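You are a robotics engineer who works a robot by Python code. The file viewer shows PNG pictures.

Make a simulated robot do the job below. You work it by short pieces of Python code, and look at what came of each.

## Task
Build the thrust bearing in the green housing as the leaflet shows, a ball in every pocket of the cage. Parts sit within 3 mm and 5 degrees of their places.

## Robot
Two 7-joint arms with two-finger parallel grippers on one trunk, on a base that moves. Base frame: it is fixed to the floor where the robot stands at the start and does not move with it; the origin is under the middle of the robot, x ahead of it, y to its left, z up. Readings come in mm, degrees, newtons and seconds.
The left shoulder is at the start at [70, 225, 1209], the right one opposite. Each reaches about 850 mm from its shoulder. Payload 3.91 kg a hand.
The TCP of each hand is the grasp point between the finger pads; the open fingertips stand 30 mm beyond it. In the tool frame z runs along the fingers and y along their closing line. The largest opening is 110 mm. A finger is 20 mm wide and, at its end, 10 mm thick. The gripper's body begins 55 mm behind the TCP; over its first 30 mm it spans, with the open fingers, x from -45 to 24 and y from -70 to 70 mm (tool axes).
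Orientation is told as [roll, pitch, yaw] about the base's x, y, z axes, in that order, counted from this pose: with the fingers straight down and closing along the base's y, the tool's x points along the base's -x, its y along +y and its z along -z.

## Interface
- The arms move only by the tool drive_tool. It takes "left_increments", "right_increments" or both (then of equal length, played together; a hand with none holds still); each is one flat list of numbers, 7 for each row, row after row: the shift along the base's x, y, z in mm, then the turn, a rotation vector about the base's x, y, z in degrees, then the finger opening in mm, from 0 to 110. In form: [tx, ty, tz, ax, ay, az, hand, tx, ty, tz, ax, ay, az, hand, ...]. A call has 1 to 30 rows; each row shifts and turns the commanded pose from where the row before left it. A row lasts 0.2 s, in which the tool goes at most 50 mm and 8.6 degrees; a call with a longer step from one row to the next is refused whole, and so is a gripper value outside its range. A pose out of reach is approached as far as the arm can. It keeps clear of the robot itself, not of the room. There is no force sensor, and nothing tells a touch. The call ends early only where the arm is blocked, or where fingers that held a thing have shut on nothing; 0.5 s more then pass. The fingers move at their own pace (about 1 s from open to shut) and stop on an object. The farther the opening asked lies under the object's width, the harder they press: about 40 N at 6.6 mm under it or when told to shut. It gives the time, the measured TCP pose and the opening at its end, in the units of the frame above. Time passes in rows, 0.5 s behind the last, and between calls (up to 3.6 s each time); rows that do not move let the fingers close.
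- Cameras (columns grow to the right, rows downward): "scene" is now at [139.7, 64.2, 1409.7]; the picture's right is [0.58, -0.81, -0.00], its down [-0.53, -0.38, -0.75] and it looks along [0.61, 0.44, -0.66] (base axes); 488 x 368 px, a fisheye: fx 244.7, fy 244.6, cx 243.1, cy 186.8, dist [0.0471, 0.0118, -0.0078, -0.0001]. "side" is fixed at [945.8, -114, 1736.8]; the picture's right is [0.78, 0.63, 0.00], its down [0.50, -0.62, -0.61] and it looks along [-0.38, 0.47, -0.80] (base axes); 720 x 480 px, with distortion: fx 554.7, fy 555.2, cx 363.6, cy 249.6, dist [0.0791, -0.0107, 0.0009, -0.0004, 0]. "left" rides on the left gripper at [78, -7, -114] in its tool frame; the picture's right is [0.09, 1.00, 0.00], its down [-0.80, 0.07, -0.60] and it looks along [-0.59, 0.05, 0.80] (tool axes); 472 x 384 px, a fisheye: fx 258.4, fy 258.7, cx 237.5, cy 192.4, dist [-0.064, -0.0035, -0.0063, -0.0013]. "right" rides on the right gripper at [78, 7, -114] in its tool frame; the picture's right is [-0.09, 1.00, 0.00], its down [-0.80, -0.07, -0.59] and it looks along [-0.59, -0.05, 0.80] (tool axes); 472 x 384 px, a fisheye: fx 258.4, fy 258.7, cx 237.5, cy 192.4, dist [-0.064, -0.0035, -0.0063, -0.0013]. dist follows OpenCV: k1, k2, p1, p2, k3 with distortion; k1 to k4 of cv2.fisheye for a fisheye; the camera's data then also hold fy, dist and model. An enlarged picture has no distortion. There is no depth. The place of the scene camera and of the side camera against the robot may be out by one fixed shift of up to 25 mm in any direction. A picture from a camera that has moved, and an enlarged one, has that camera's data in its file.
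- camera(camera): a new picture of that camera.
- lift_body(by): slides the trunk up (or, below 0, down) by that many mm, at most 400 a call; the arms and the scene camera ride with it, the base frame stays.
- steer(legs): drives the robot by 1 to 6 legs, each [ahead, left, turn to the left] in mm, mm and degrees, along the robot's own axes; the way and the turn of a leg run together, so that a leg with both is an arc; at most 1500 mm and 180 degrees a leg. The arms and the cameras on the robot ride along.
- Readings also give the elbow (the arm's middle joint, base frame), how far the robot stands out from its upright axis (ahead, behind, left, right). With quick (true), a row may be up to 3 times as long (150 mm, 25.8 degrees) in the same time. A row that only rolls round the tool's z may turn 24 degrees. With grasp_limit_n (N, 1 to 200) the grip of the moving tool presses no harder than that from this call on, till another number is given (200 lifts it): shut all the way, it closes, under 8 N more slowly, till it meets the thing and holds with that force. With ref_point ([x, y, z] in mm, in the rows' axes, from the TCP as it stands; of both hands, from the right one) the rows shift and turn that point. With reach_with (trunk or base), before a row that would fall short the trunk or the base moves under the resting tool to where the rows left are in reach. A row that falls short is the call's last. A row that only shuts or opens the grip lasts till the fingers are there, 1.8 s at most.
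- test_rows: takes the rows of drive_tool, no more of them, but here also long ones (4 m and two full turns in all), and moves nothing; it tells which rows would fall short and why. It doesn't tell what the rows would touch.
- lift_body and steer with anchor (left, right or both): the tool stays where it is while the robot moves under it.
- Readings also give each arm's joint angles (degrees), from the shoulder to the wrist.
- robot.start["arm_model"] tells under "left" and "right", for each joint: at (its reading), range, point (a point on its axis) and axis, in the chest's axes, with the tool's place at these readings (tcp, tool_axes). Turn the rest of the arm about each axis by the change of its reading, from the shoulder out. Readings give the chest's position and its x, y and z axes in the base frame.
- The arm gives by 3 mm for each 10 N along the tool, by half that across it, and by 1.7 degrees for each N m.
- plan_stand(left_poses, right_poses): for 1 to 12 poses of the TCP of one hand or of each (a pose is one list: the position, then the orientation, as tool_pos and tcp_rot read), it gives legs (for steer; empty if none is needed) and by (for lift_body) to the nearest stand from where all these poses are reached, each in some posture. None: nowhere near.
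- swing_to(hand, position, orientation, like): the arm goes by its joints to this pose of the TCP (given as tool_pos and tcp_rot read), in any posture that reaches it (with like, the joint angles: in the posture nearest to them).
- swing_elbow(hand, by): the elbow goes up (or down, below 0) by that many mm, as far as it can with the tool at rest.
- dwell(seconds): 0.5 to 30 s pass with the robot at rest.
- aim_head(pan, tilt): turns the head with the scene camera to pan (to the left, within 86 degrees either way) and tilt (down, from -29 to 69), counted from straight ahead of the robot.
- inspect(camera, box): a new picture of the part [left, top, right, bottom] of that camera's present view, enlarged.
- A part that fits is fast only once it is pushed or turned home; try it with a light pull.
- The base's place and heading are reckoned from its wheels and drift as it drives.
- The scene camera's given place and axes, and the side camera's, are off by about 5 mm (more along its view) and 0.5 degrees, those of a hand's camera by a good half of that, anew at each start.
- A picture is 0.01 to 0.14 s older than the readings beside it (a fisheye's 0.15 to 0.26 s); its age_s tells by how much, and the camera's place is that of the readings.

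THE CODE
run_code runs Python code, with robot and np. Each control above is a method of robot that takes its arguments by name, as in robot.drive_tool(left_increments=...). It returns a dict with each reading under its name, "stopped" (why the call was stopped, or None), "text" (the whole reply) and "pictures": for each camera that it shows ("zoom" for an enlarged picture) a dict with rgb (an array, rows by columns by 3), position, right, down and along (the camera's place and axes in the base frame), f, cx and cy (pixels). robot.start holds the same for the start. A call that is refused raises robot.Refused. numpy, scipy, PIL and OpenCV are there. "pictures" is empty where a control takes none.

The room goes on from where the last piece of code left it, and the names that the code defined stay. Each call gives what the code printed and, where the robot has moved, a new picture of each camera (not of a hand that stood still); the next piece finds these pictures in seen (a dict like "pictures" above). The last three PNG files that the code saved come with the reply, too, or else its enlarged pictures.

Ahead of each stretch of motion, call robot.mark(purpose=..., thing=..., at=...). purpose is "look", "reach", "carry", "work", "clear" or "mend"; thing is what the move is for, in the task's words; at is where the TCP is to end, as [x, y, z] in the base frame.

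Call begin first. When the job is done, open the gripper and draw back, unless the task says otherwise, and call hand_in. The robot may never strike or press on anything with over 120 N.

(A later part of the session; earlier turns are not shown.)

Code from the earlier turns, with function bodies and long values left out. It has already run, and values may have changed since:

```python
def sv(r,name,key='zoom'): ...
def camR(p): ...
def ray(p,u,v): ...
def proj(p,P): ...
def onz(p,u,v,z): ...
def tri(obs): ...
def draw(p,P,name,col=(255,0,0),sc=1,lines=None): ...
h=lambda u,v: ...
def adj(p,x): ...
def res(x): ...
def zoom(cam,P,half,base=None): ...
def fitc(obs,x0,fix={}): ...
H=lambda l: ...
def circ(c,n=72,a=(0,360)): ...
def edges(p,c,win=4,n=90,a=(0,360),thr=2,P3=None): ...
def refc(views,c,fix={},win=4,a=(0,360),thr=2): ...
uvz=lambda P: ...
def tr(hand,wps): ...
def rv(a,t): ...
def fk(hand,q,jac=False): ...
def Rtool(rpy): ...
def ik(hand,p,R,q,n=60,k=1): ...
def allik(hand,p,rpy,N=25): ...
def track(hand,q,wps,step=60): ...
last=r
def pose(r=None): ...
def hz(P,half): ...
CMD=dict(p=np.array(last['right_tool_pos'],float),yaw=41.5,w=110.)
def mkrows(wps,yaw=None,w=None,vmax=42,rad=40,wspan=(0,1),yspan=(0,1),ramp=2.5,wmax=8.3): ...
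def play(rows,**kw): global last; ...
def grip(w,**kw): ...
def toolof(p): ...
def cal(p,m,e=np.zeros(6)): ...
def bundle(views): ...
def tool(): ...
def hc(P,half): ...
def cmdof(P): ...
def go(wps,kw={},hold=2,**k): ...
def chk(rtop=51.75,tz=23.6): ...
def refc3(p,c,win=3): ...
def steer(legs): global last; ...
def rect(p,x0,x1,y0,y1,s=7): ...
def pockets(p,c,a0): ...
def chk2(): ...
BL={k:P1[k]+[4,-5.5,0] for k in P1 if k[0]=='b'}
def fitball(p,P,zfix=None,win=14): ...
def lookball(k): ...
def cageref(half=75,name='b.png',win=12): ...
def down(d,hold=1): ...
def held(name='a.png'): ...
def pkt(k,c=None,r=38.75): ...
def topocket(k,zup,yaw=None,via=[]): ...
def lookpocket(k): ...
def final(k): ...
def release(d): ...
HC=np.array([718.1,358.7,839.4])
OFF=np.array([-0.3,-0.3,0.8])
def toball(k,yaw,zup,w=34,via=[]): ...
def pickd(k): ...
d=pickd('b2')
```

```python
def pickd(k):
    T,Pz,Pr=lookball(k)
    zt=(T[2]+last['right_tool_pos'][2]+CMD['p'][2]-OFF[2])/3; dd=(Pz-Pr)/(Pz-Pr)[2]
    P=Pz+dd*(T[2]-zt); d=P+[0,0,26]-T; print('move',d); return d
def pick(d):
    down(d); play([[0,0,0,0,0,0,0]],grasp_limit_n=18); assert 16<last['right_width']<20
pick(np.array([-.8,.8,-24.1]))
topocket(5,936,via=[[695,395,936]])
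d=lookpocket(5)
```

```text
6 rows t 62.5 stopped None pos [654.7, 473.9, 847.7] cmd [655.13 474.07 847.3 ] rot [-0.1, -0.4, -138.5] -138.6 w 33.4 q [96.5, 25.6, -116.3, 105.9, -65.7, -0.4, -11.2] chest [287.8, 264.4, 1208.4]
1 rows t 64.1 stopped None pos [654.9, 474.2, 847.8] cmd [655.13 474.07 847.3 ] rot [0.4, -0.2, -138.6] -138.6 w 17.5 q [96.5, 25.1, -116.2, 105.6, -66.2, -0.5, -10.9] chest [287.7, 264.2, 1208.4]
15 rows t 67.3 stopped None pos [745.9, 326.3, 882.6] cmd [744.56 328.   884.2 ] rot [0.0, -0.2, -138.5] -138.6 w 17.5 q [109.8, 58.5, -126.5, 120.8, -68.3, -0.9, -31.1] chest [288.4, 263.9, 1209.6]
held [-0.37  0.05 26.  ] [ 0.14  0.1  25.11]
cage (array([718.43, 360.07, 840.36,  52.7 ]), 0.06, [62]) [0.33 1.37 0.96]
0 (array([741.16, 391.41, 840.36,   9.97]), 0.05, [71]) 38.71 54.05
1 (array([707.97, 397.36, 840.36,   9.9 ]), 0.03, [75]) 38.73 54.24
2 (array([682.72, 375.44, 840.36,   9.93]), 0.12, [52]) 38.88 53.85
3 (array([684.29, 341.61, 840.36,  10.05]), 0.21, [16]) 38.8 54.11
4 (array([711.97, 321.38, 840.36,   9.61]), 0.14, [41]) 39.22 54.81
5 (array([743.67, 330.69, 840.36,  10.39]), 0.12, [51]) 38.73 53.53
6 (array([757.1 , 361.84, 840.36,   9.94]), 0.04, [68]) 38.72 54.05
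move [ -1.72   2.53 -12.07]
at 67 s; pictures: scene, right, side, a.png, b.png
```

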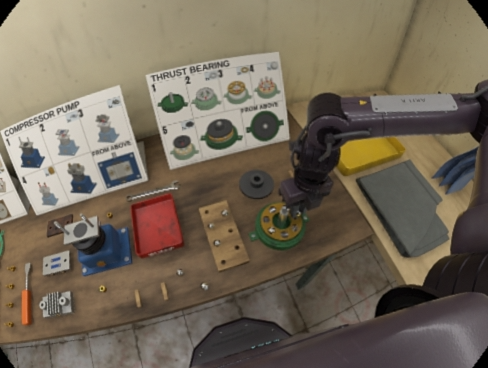

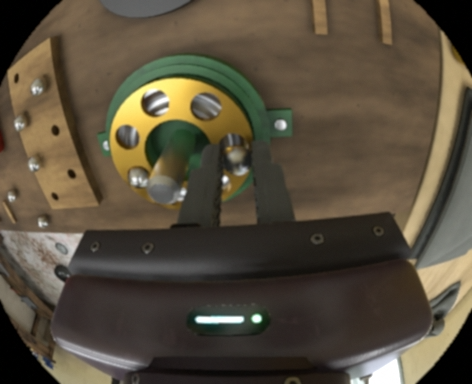

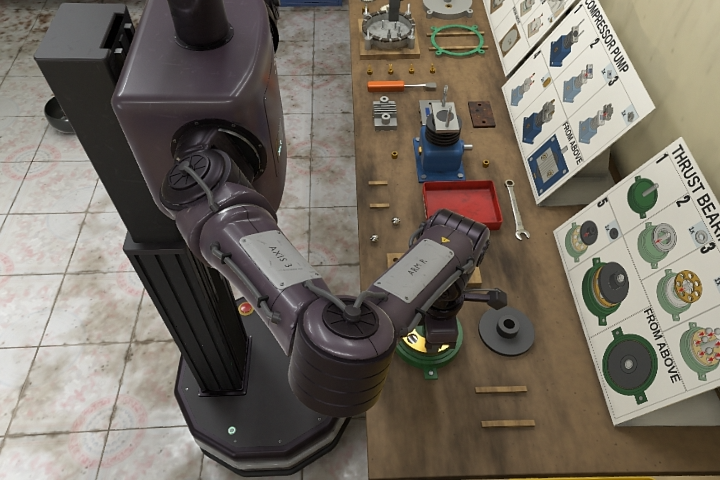

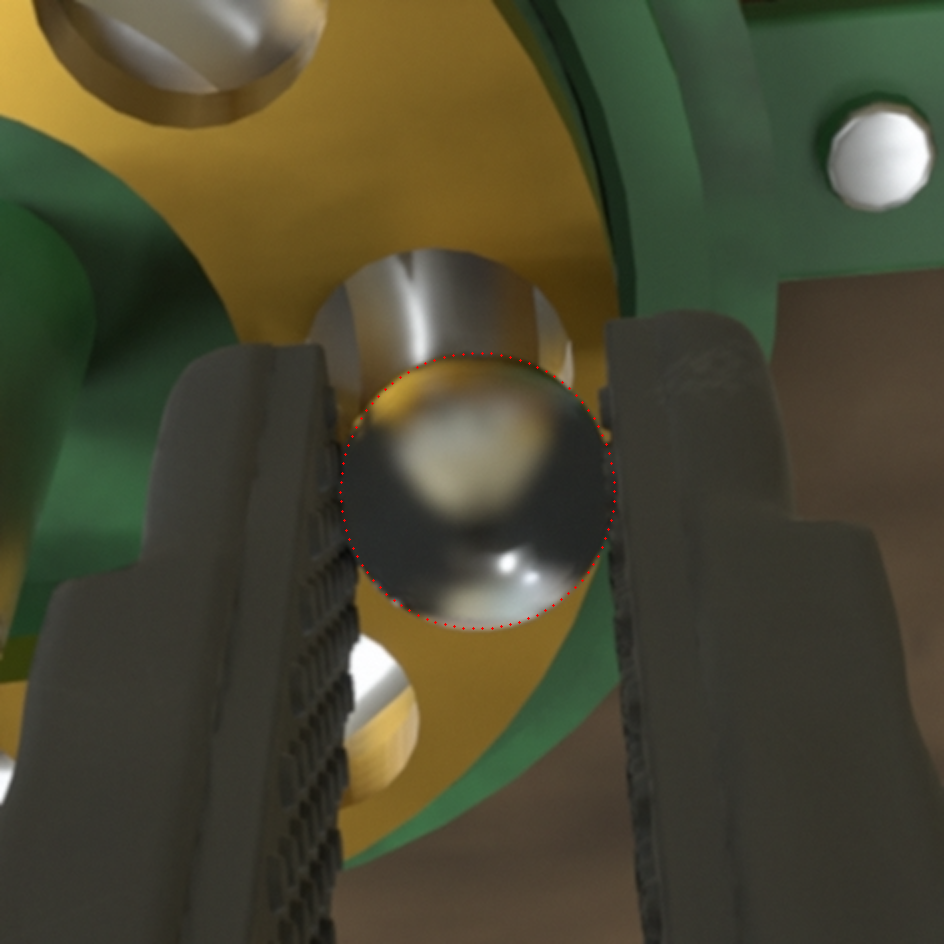

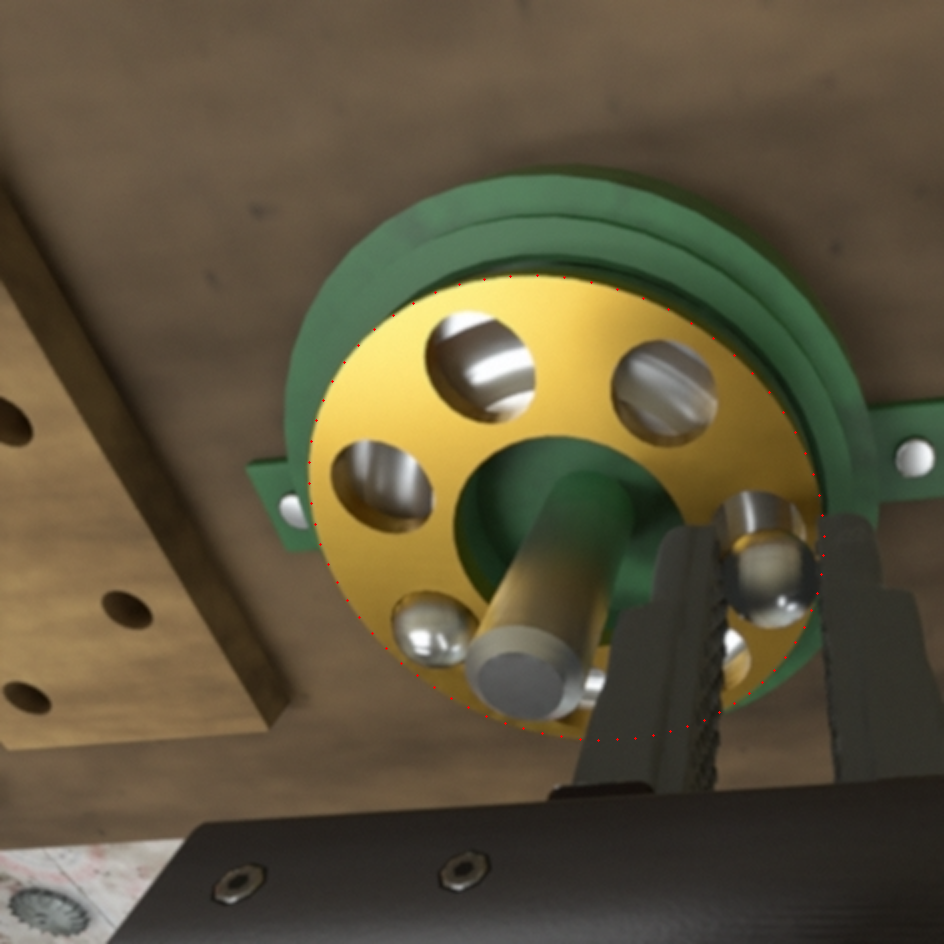

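```python
def place(k,d):
    assert np.linalg.norm(d[:2])<5 and -15<d[2]<-8
    down(d,hold=2); d=final(k); assert np.linalg.norm(d[:2])<2.2 and d[2]<3.5
    release(d)
place(5,d)
```

```text
4 rows t 68.1 stopped None pos [744.4, 328.5, 872.1] cmd [742.84 330.53 872.13] rot [0.0, -0.2, -138.5] -138.6 w 17.5 q [107.9, 57.4, -126.8, 119.9, -66.7, -2.2, -31.0] chest [288.3, 263.8, 1209.6]
held [-0.37 -0.05 26.  ] [ 0.14 -0.   25.1 ]
cage (array([718.65, 358.06, 839.49,  52.7 ]), 0.06, [54]) [ 0.55 -0.64  0.09]
left xy, tip gap [ 0.38 -0.2   1.6 ]
2 rows t 69.1 stopped None pos [744.1, 328.5, 872.0] cmd [742.84 330.53 872.13] rot [0.0, -0.2, -138.5] -138.6 w 22.5 q [107.9, 57.4, -126.8, 120.0, -66.7, -2.2, -30.9] chest [288.3, 263.9, 1209.6]
cage (array([718.78, 358.16, 839.11,  52.7 ]), 0.04, [59]) [ 0.68 -0.54 -0.29]
at 69 s; pictures: scene, right, side, a.png, b.png
```

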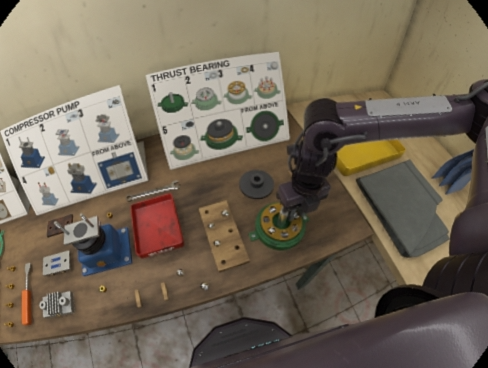

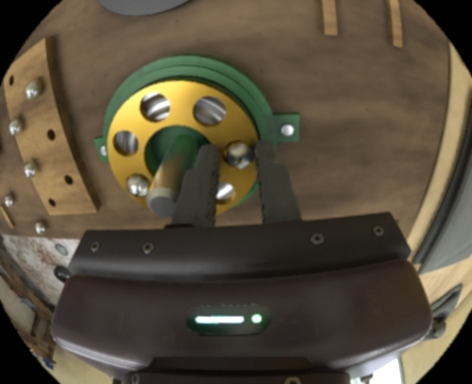

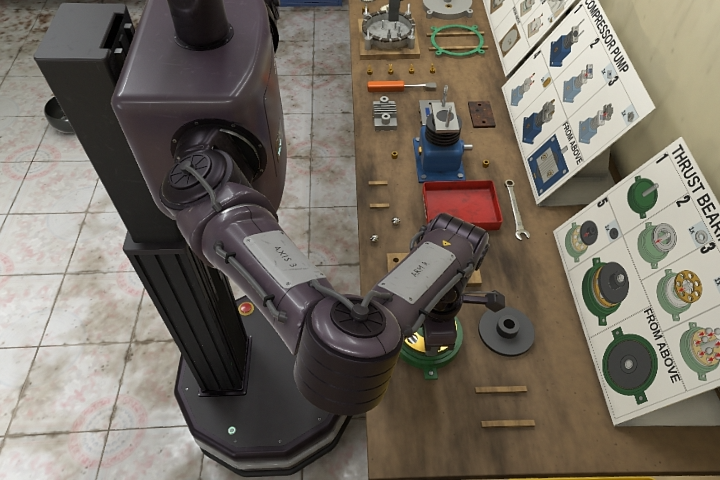

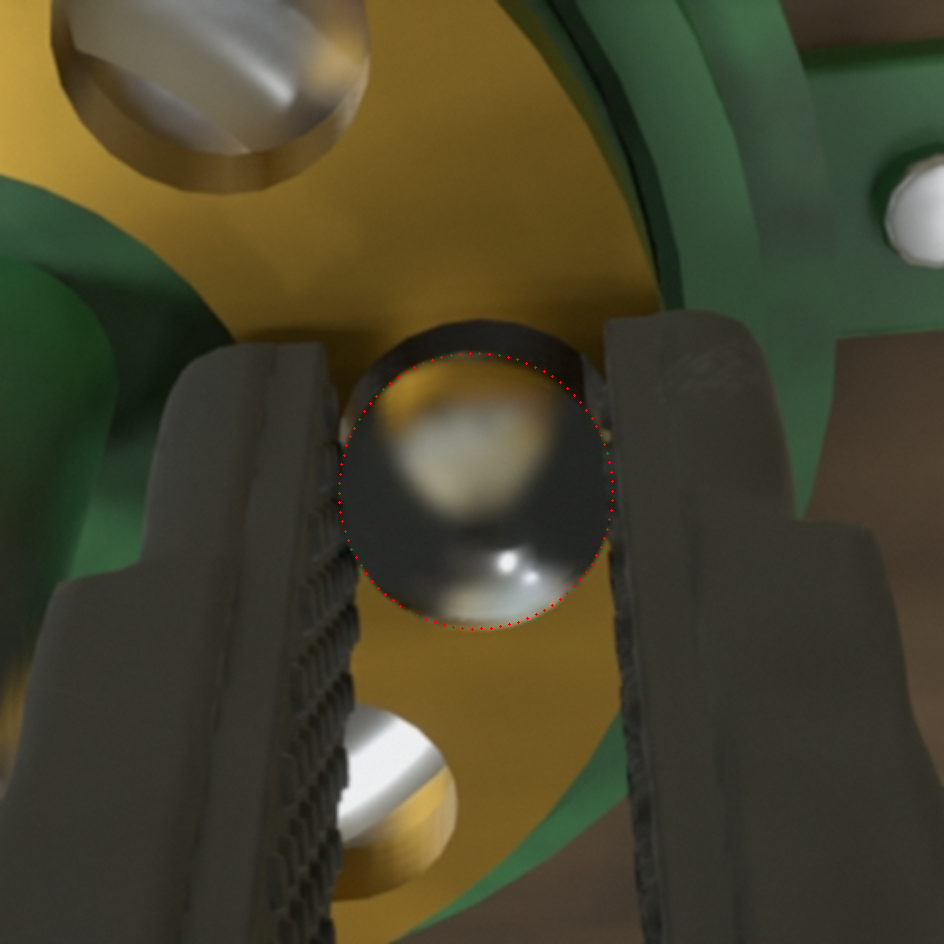

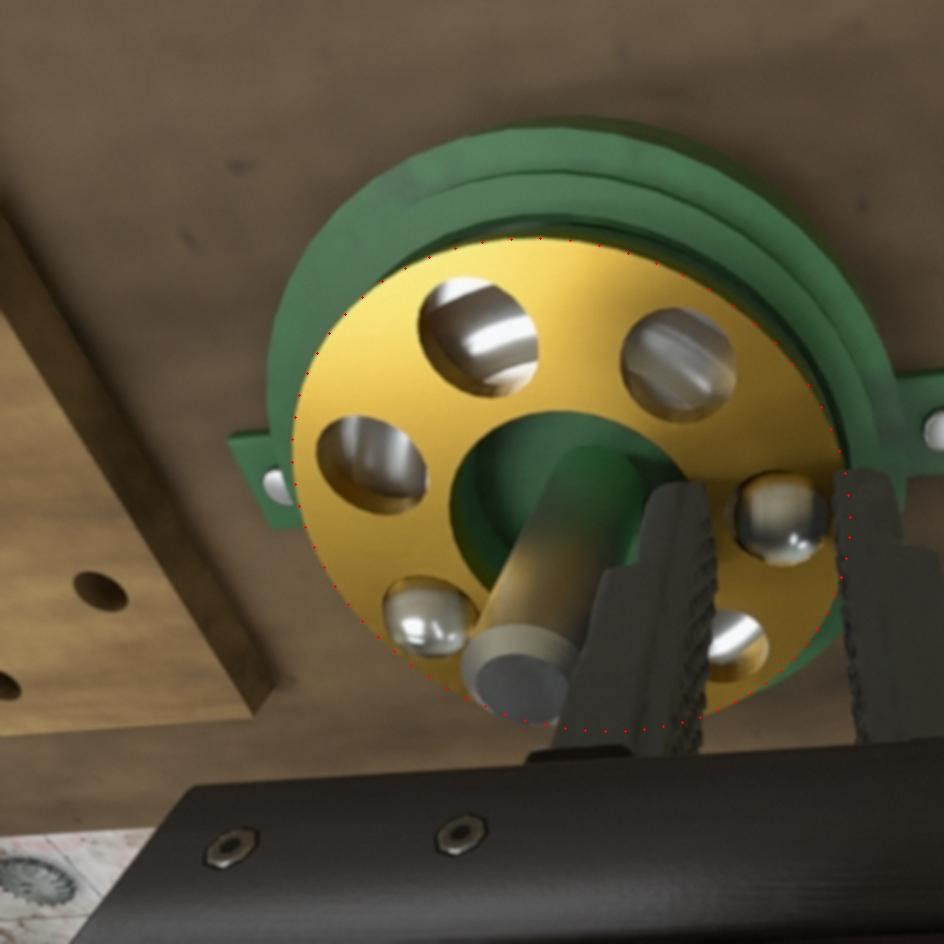

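```python
toball('b3',-164.4,938,via=[[722,405,932]]); d=pickd('b3')
```

```text
14 rows t 72.0 stopped None pos [692.9, 507.5, 870.2] cmd [693.2  506.62 871.4 ] rot [-0.2, -0.2, -164.4] -164.4 w 33.5 q [97.8, 23.7, -114.2, 96.4, -68.1, 4.9, 8.0] chest [287.3, 265.2, 1210.3]
T [692.73 508.19 870.83] ball [692.58 506.73 820.6 ] by size [691.69 506.54 818.72] in tool [-0.32  1.38 50.23] [-1.23  1.32 52.11]
move [ -0.01  -1.43 -23.94]
at 72 s; pictures: scene, right, side, a.png
```

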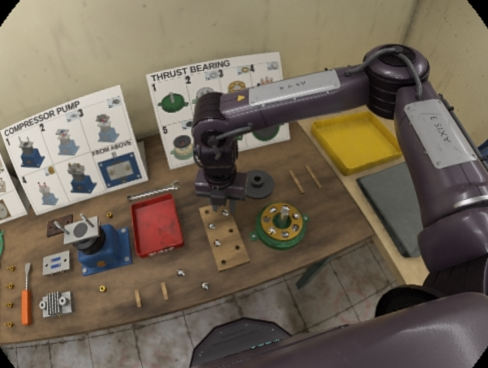

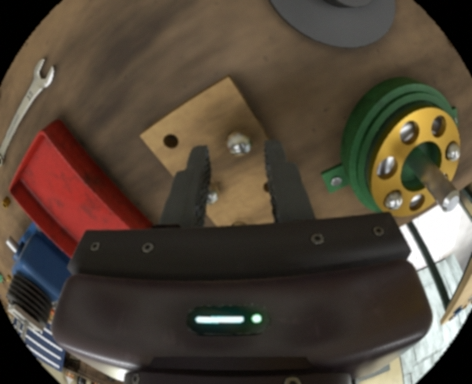

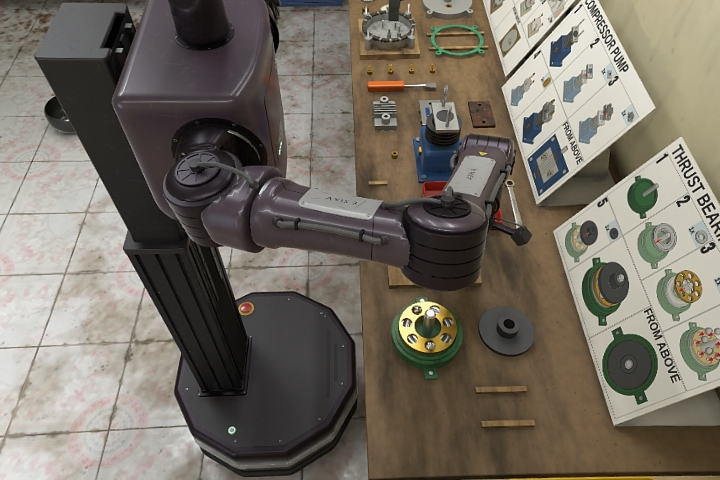

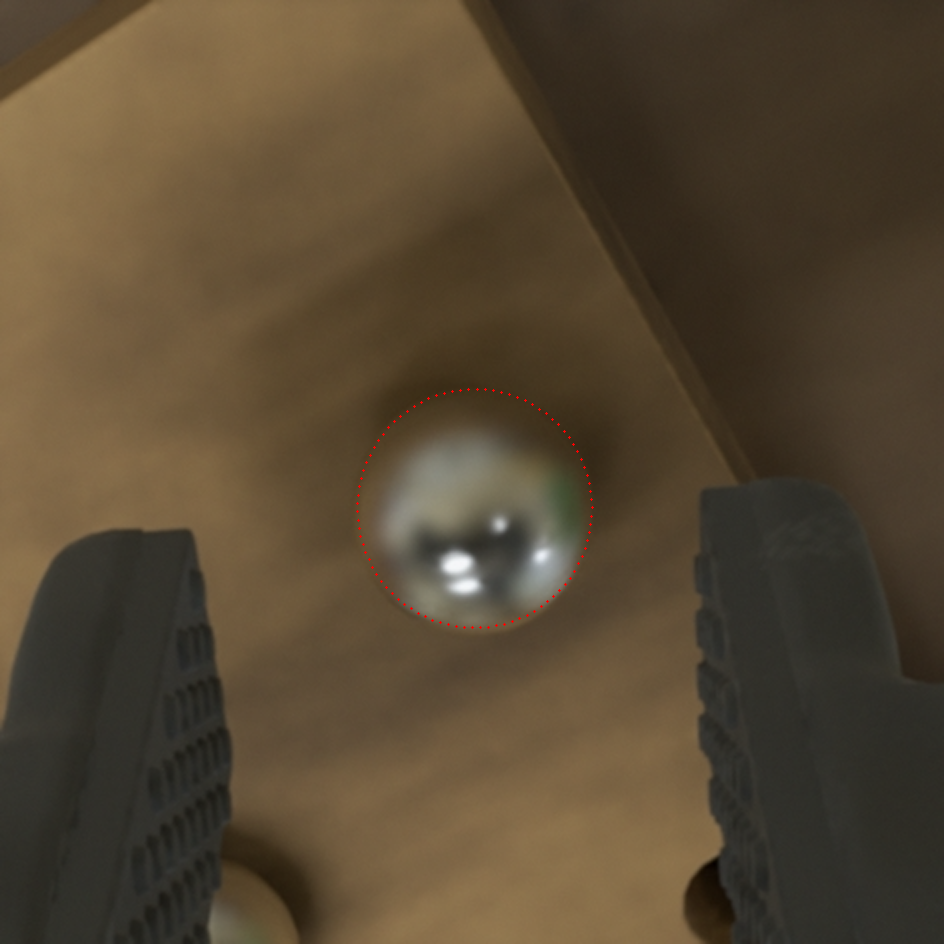

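```python
pick(d); topocket(1,897); d=lookpocket(1)
```

```text
6 rows t 73.3 stopped None pos [694.4, 505.3, 847.0] cmd [693.19 505.19 847.46] rot [0.1, -0.2, -164.4] -164.4 w 33.5 q [96.3, 22.7, -116.8, 95.1, -65.2, 3.8, 7.7] chest [287.2, 265.3, 1209.8]
1 rows t 74.7 stopped None pos [694.0, 505.4, 846.9] cmd [693.19 505.19 847.46] rot [0.0, -0.4, -164.2] -164.4 w 17.7 q [96.2, 22.8, -116.7, 95.0, -65.2, 3.9, 7.5] chest [287.1, 265.4, 1209.8]
11 rows t 77.0 stopped None pos [707.6, 395.9, 883.4] cmd [706.88 397.4  884.2 ] rot [0.4, -0.2, -164.3] -164.4 w 17.7 q [103.6, 44.1, -118.4, 116.7, -69.0, 0.6, 6.0] chest [288.1, 263.3, 1207.3]
held [-0.28 -0.02 26.  ] [ 0.95  0.09 23.82]
cage (array([717.68, 358.42, 839.51,  52.7 ]), 0.07, [62]) [-0.42 -0.28  0.11]
0 (array([740.21, 389.85, 839.51,  10.06]), 0.07, [70]) 38.68 54.37
1 (array([706.97, 395.7 , 839.51,  10.23]), 0.1, [43]) 38.79 54.6
2 (array([683.34, 369.33, 839.51,  13.69]), 0.29, [19]) 36.03 59.51
3 (array([683.98, 339.89, 839.51,  10.18]), 0.1, [35]) 38.46 54.52
4 (array([711.04, 320.28, 839.51,   9.99]), 0.0, [59]) 38.71 54.41
5 (array([743.33, 329.27, 839.51,  10.01]), 0.09, [65]) 38.82 54.2
6 (array([756.29, 360.47, 839.51,   9.99]), 0.07, [79]) 38.66 54.46
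move [  0.3   -0.91 -12.92]
at 77 s; pictures: scene, right, side, a.png, b.png
```

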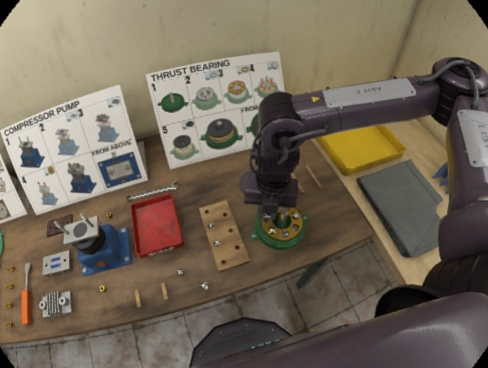

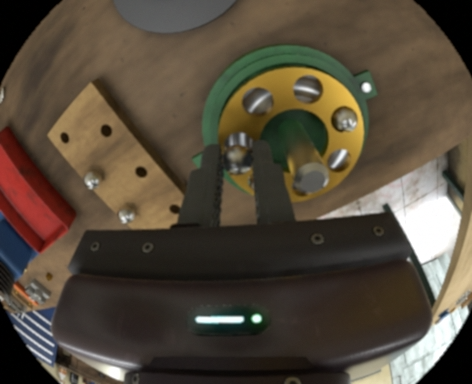

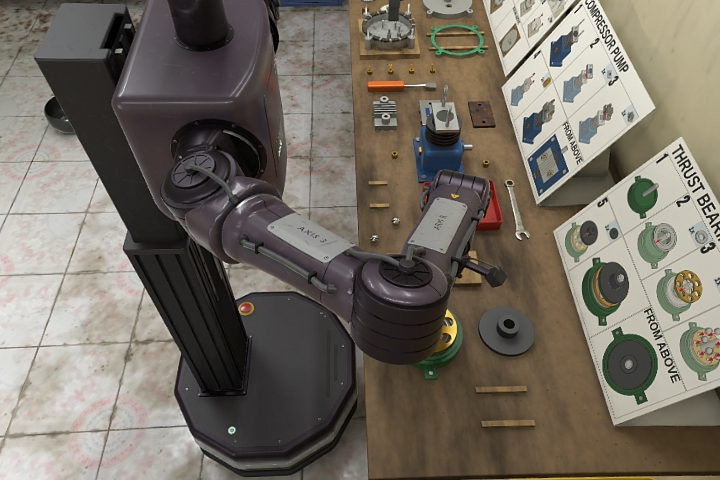

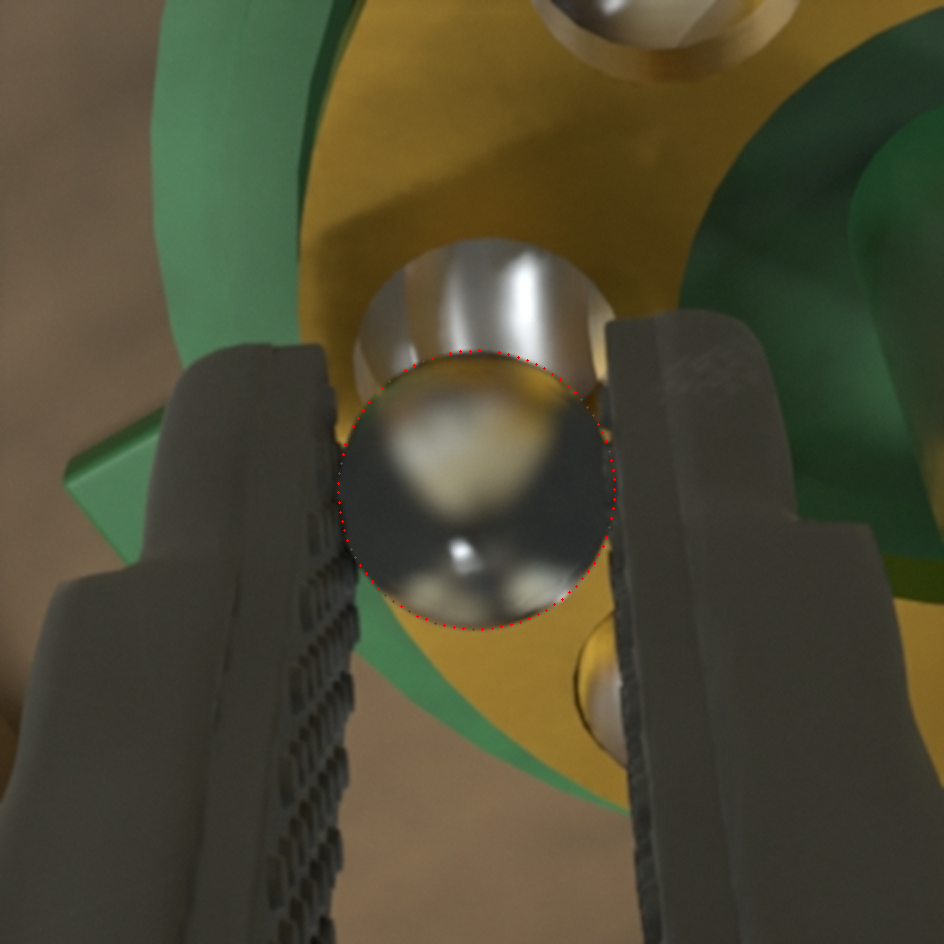

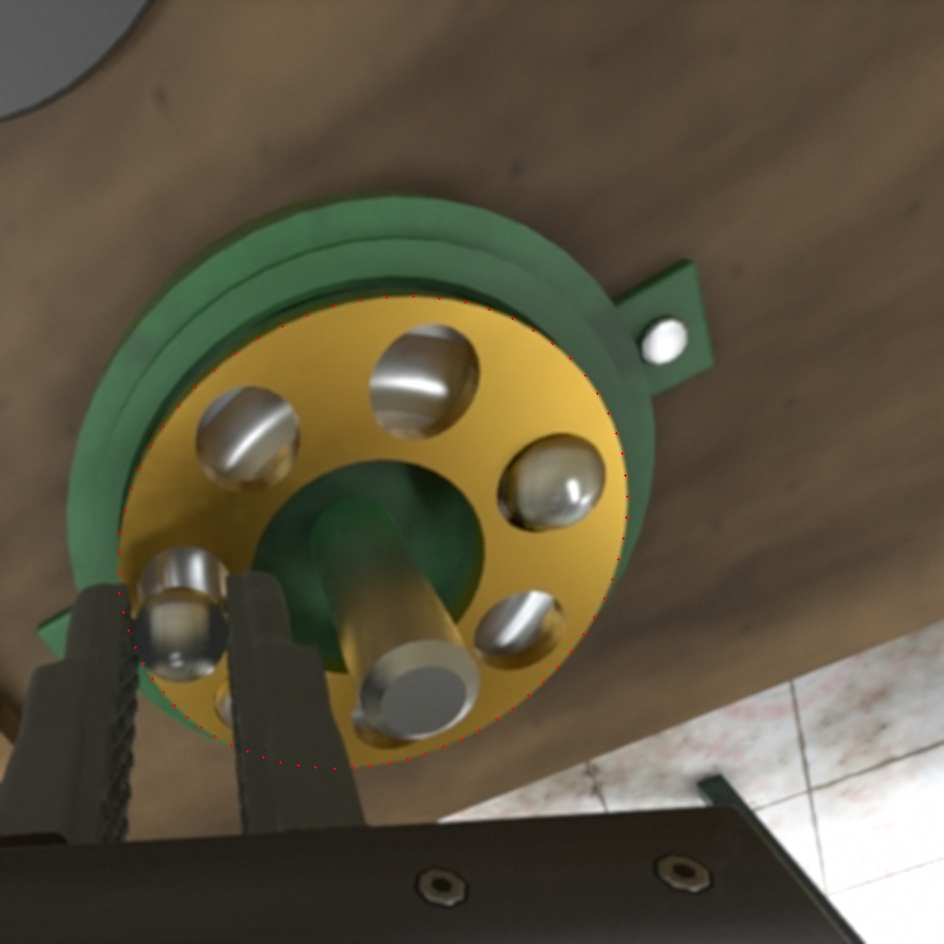

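```python
place(1,d)
toball('b5',-190.1,897); d=pickd('b5')
```

```text
4 rows t 77.9 stopped None pos [707.7, 396.3, 872.6] cmd [707.17 396.49 871.28] rot [0.4, -0.2, -164.3] -164.4 w 17.7 q [102.0, 43.7, -119.0, 115.7, -67.8, -0.8, 5.3] chest [288.2, 263.6, 1207.3]
held [-0.46  0.   26.  ] [ 0.08  0.05 25.05]
cage (array([718.61, 358.69, 840.67,  52.7 ]), 0.07, [59]) [ 0.51 -0.01  1.27]
left xy, tip gap [-0.23 -0.45  1.11]
2 rows t 79.1 stopped None pos [707.4, 396.1, 872.2] cmd [707.17 396.49 871.28] rot [0.4, -0.2, -164.3] -164.4 w 22.3 q [101.9, 43.7, -119.0, 115.6, -67.8, -0.8, 5.4] chest [288.2, 263.5, 1207.3]
cage (array([718.86, 358.66, 840.43,  52.7 ]), 0.08, [59]) [ 0.76 -0.04  1.03]
11 rows t 81.6 stopped None pos [645.6, 520.9, 869.9] cmd [645.45 522.65 871.4 ] rot [0.1, 0.0, 169.9] -190.1 w 33.5 q [98.3, 17.6, -113.8, 98.6, -67.8, 4.7, 41.7] chest [288.0, 265.1, 1207.8]
T [645.23 521.1  870.07] ball [645.08 521.47 820.6 ] by size [646.28 521.15 823.16] in tool [-0.16 -0.5  49.47] [ 1.08 -0.39 46.9 ]
move [ -0.21   0.39 -23.59]
at 82 s; pictures: scene, right, side, b.png, a.png
```

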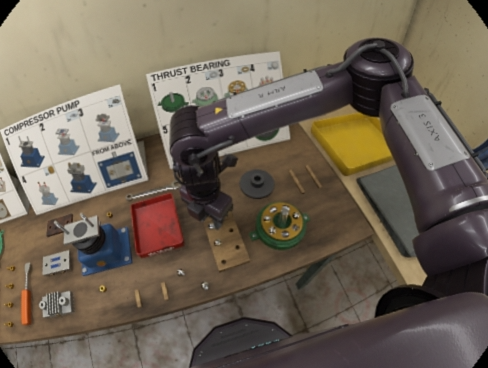

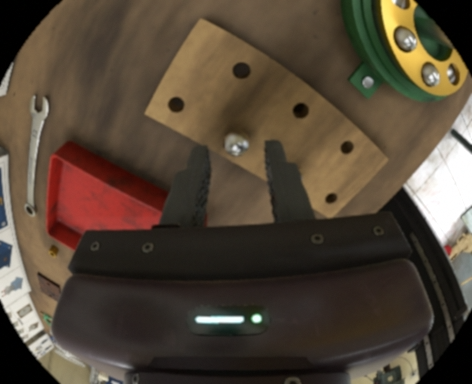

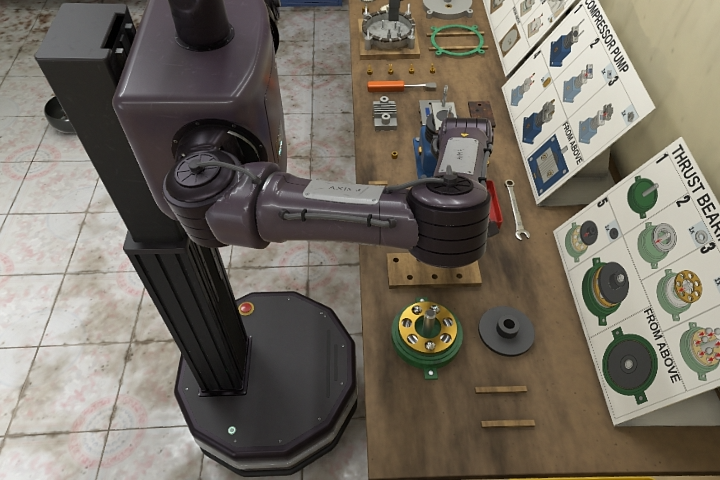

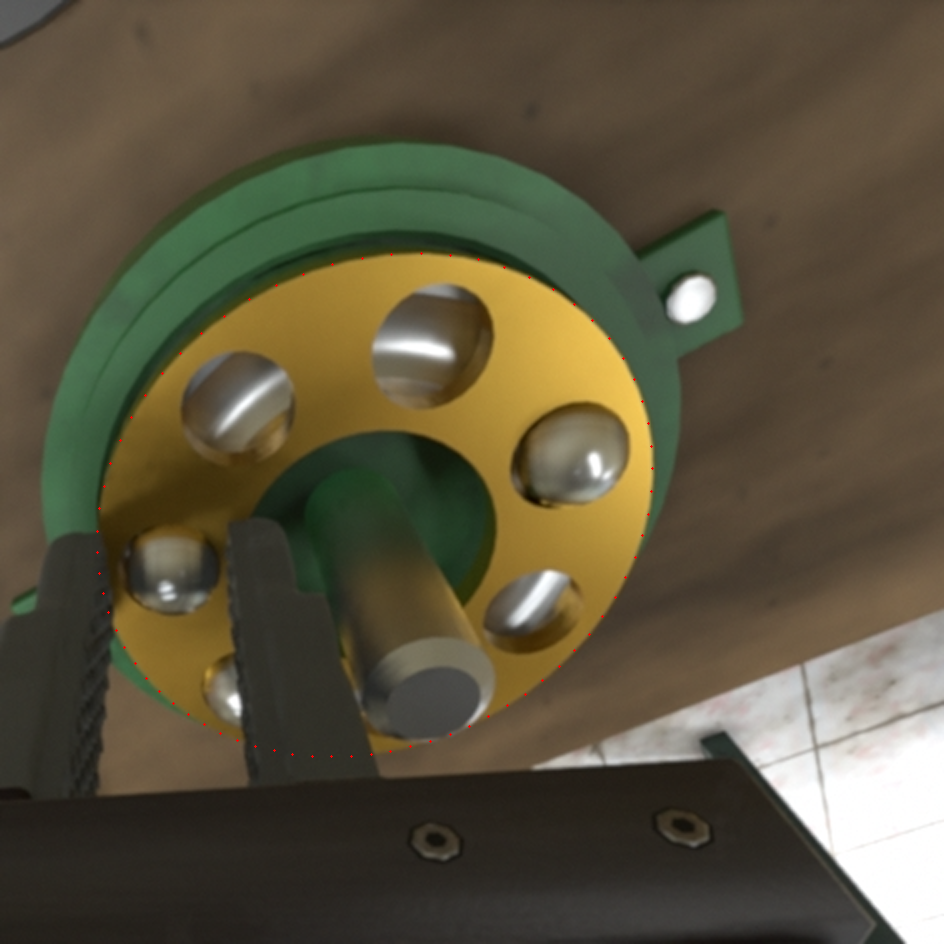

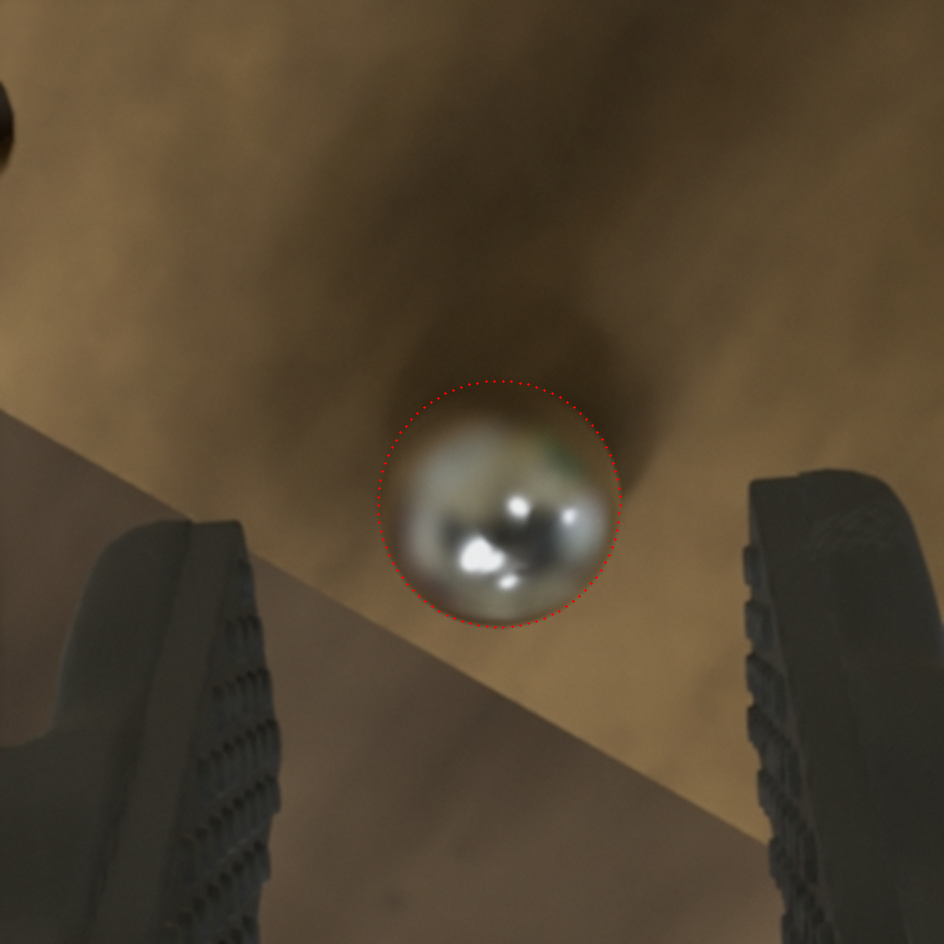

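```python
pick(d); topocket(4,936,via=[[688,390,934]]); d=lookpocket(4)
```

```text
5 rows t 82.9 stopped None pos [646.3, 522.2, 847.0] cmd [645.25 523.04 847.81] rot [0.1, 0.0, 169.9] -190.1 w 33.5 q [95.7, 16.7, -115.2, 96.4, -65.9, 2.8, 40.6] chest [287.9, 265.2, 1207.8]
1 rows t 84.5 stopped None pos [646.1, 522.1, 847.0] cmd [645.25 523.04 847.81] rot [0.2, -0.2, 170.0] -190.1 w 17.4 q [95.6, 16.8, -115.1, 96.3, -65.9, 2.9, 40.4] chest [287.8, 265.4, 1207.8]
17 rows t 88.0 stopped None pos [710.8, 318.6, 884.5] cmd [710.72 318.52 884.2 ] rot [0.1, -0.2, 170.0] -190.1 w 17.4 q [108.7, 59.9, -125.2, 127.5, -69.3, -3.7, 25.4] chest [288.8, 263.5, 1209.2]
held [-0.79 -0.1  26.  ] [ 0.62  0.02 23.54]
cage (array([717.79, 357.37, 840.38,  52.7 ]), 0.05, [62]) [-0.31 -1.33  0.98]
0 (array([740.55, 388.67, 840.38,   9.86]), 0.06, [68]) 38.71 53.97
1 (array([706.86, 394.71, 840.38,  10.37]), 0.21, [64]) 38.91 54.89
2 (array([683.11, 372.7 , 840.38,   9.41]), 0.21, [22]) 37.91 53.29
3 (array([684.02, 339.02, 840.38,  10.02]), 0.16, [34]) 38.43 54.23
4 (array([710.55, 319.51, 840.38,  10.5 ]), 0.12, [46]) 38.54 53.46
5 (array([743.34, 328.19, 840.38,  10.  ]), 0.06, [72]) 38.79 54.07
6 (array([756.56, 359.12, 840.38,   9.92]), 0.05, [68]) 38.81 54.02
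move [  0.89   1.7  -12.34]
at 88 s; pictures: scene, right, side, a.png, b.png
```

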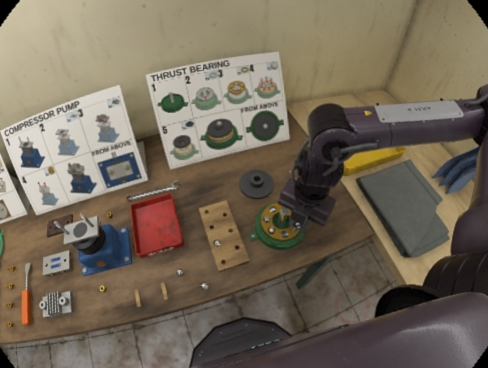

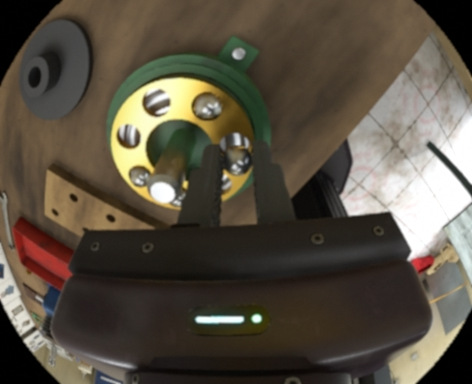

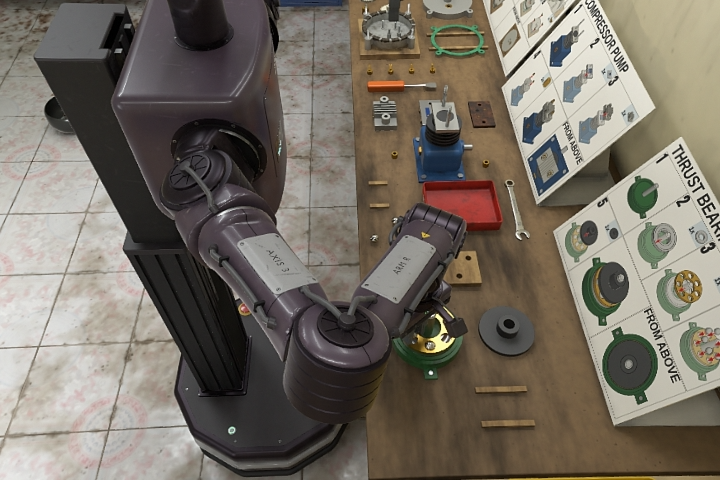

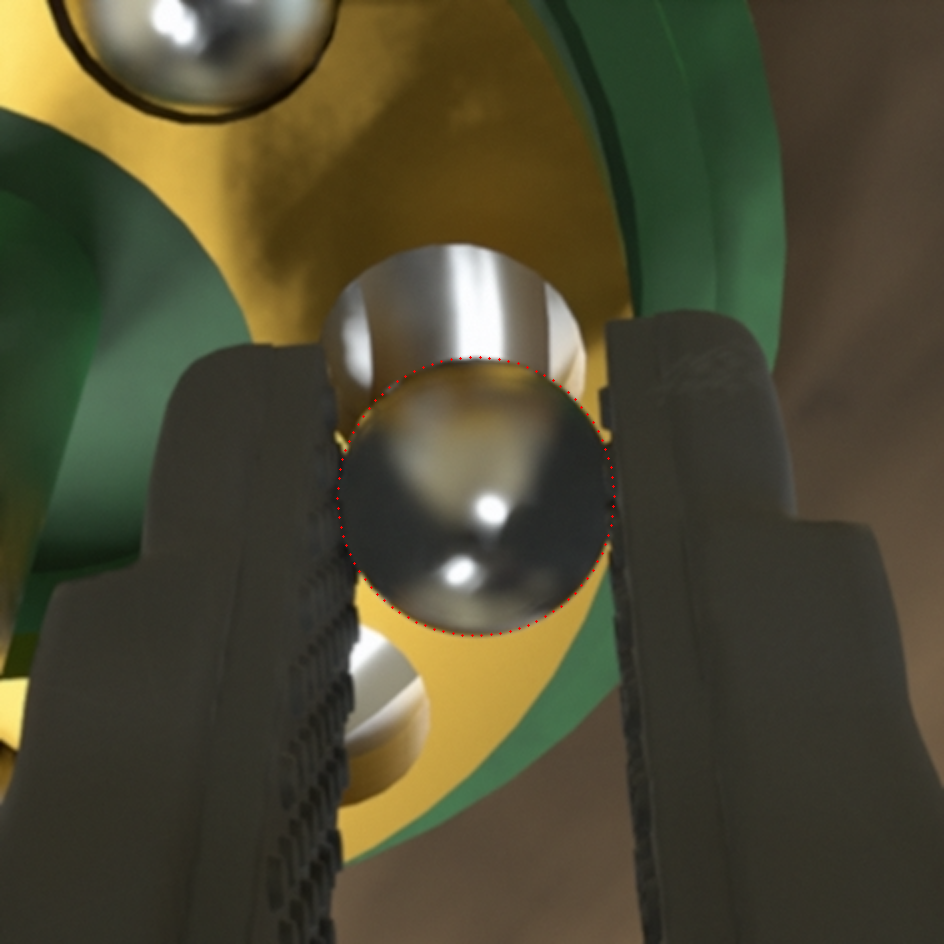

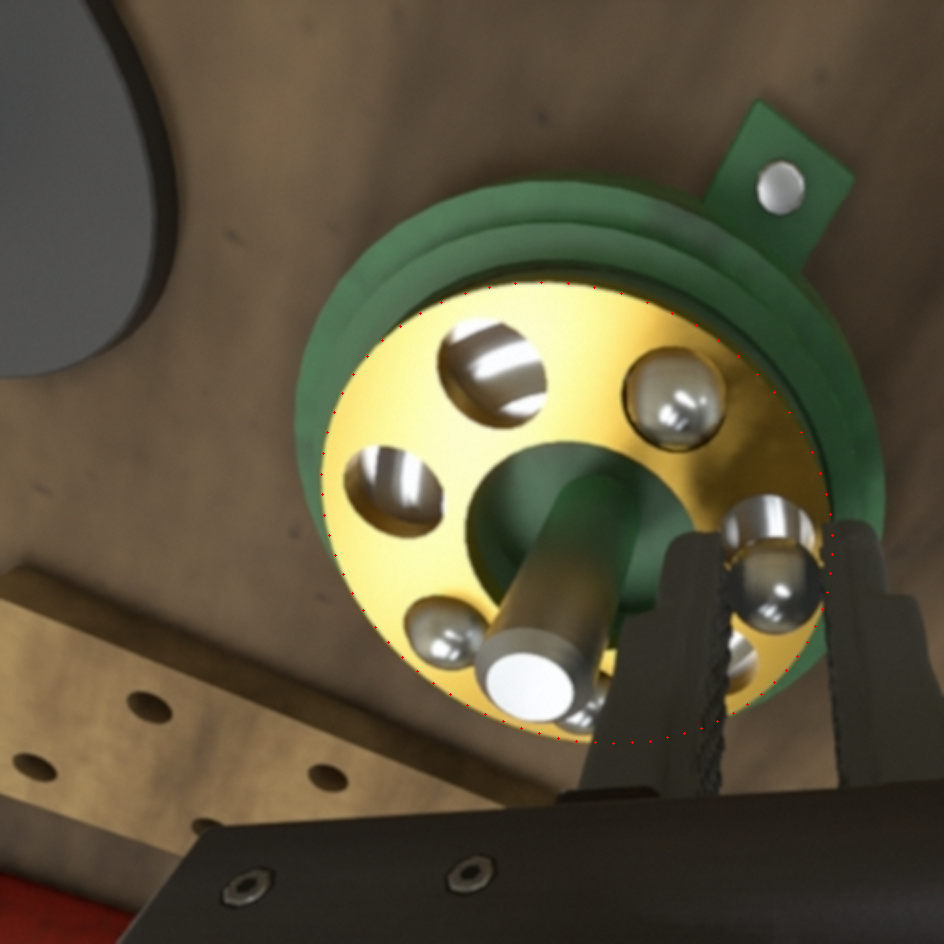

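```python
place(4,d)
toball('b4',-215.8,938,via=[[672,385,932]]); d=pickd('b4')
```

```text
4 rows t 88.9 stopped None pos [712.1, 318.6, 871.9] cmd [711.61 320.22 871.86] rot [0.1, -0.2, 170.0] -190.1 w 17.4 q [106.9, 59.0, -125.6, 126.2, -67.8, -5.0, 24.9] chest [288.7, 263.5, 1209.3]
held [-0.89 -0.07 26.  ] [ 0.18  0.02 24.11]
cage (array([717.54, 358.06, 840.56,  52.7 ]), 0.06, [54]) [-0.56 -0.64  1.16]
left xy, tip gap [ 0.21 -0.28  1.67]
2 rows t 90.5 stopped None pos [712.4, 318.9, 871.4] cmd [711.61 320.22 871.86] rot [0.1, -0.3, 170.0] -190.1 w 23.9 q [106.7, 59.0, -125.6, 126.0, -67.7, -4.9, 24.8] chest [288.8, 263.5, 1209.3]
cage (array([717.84, 358.42, 840.44,  52.7 ]), 0.04, [67]) [-0.26 -0.28  1.04]
15 rows t 93.6 stopped None pos [608.7, 489.7, 871.2] cmd [608.1  489.89 871.4 ] rot [0.0, 0.0, 144.1] -215.8 w 33.9 q [98.1, 19.5, -112.9, 108.7, -68.5, 0.9, 75.2] chest [288.1, 265.1, 1208.8]
T [607.55 490.   869.59] ball [607.67 489.25 820.6 ] by size [608.24 488.77 822.16] in tool [ 0.54  0.42 49.  ] [ 1.28  0.48 47.44]
move [ -0.2   -0.47 -23.86]
at 94 s; pictures: scene, right, side, b.png, a.png
```

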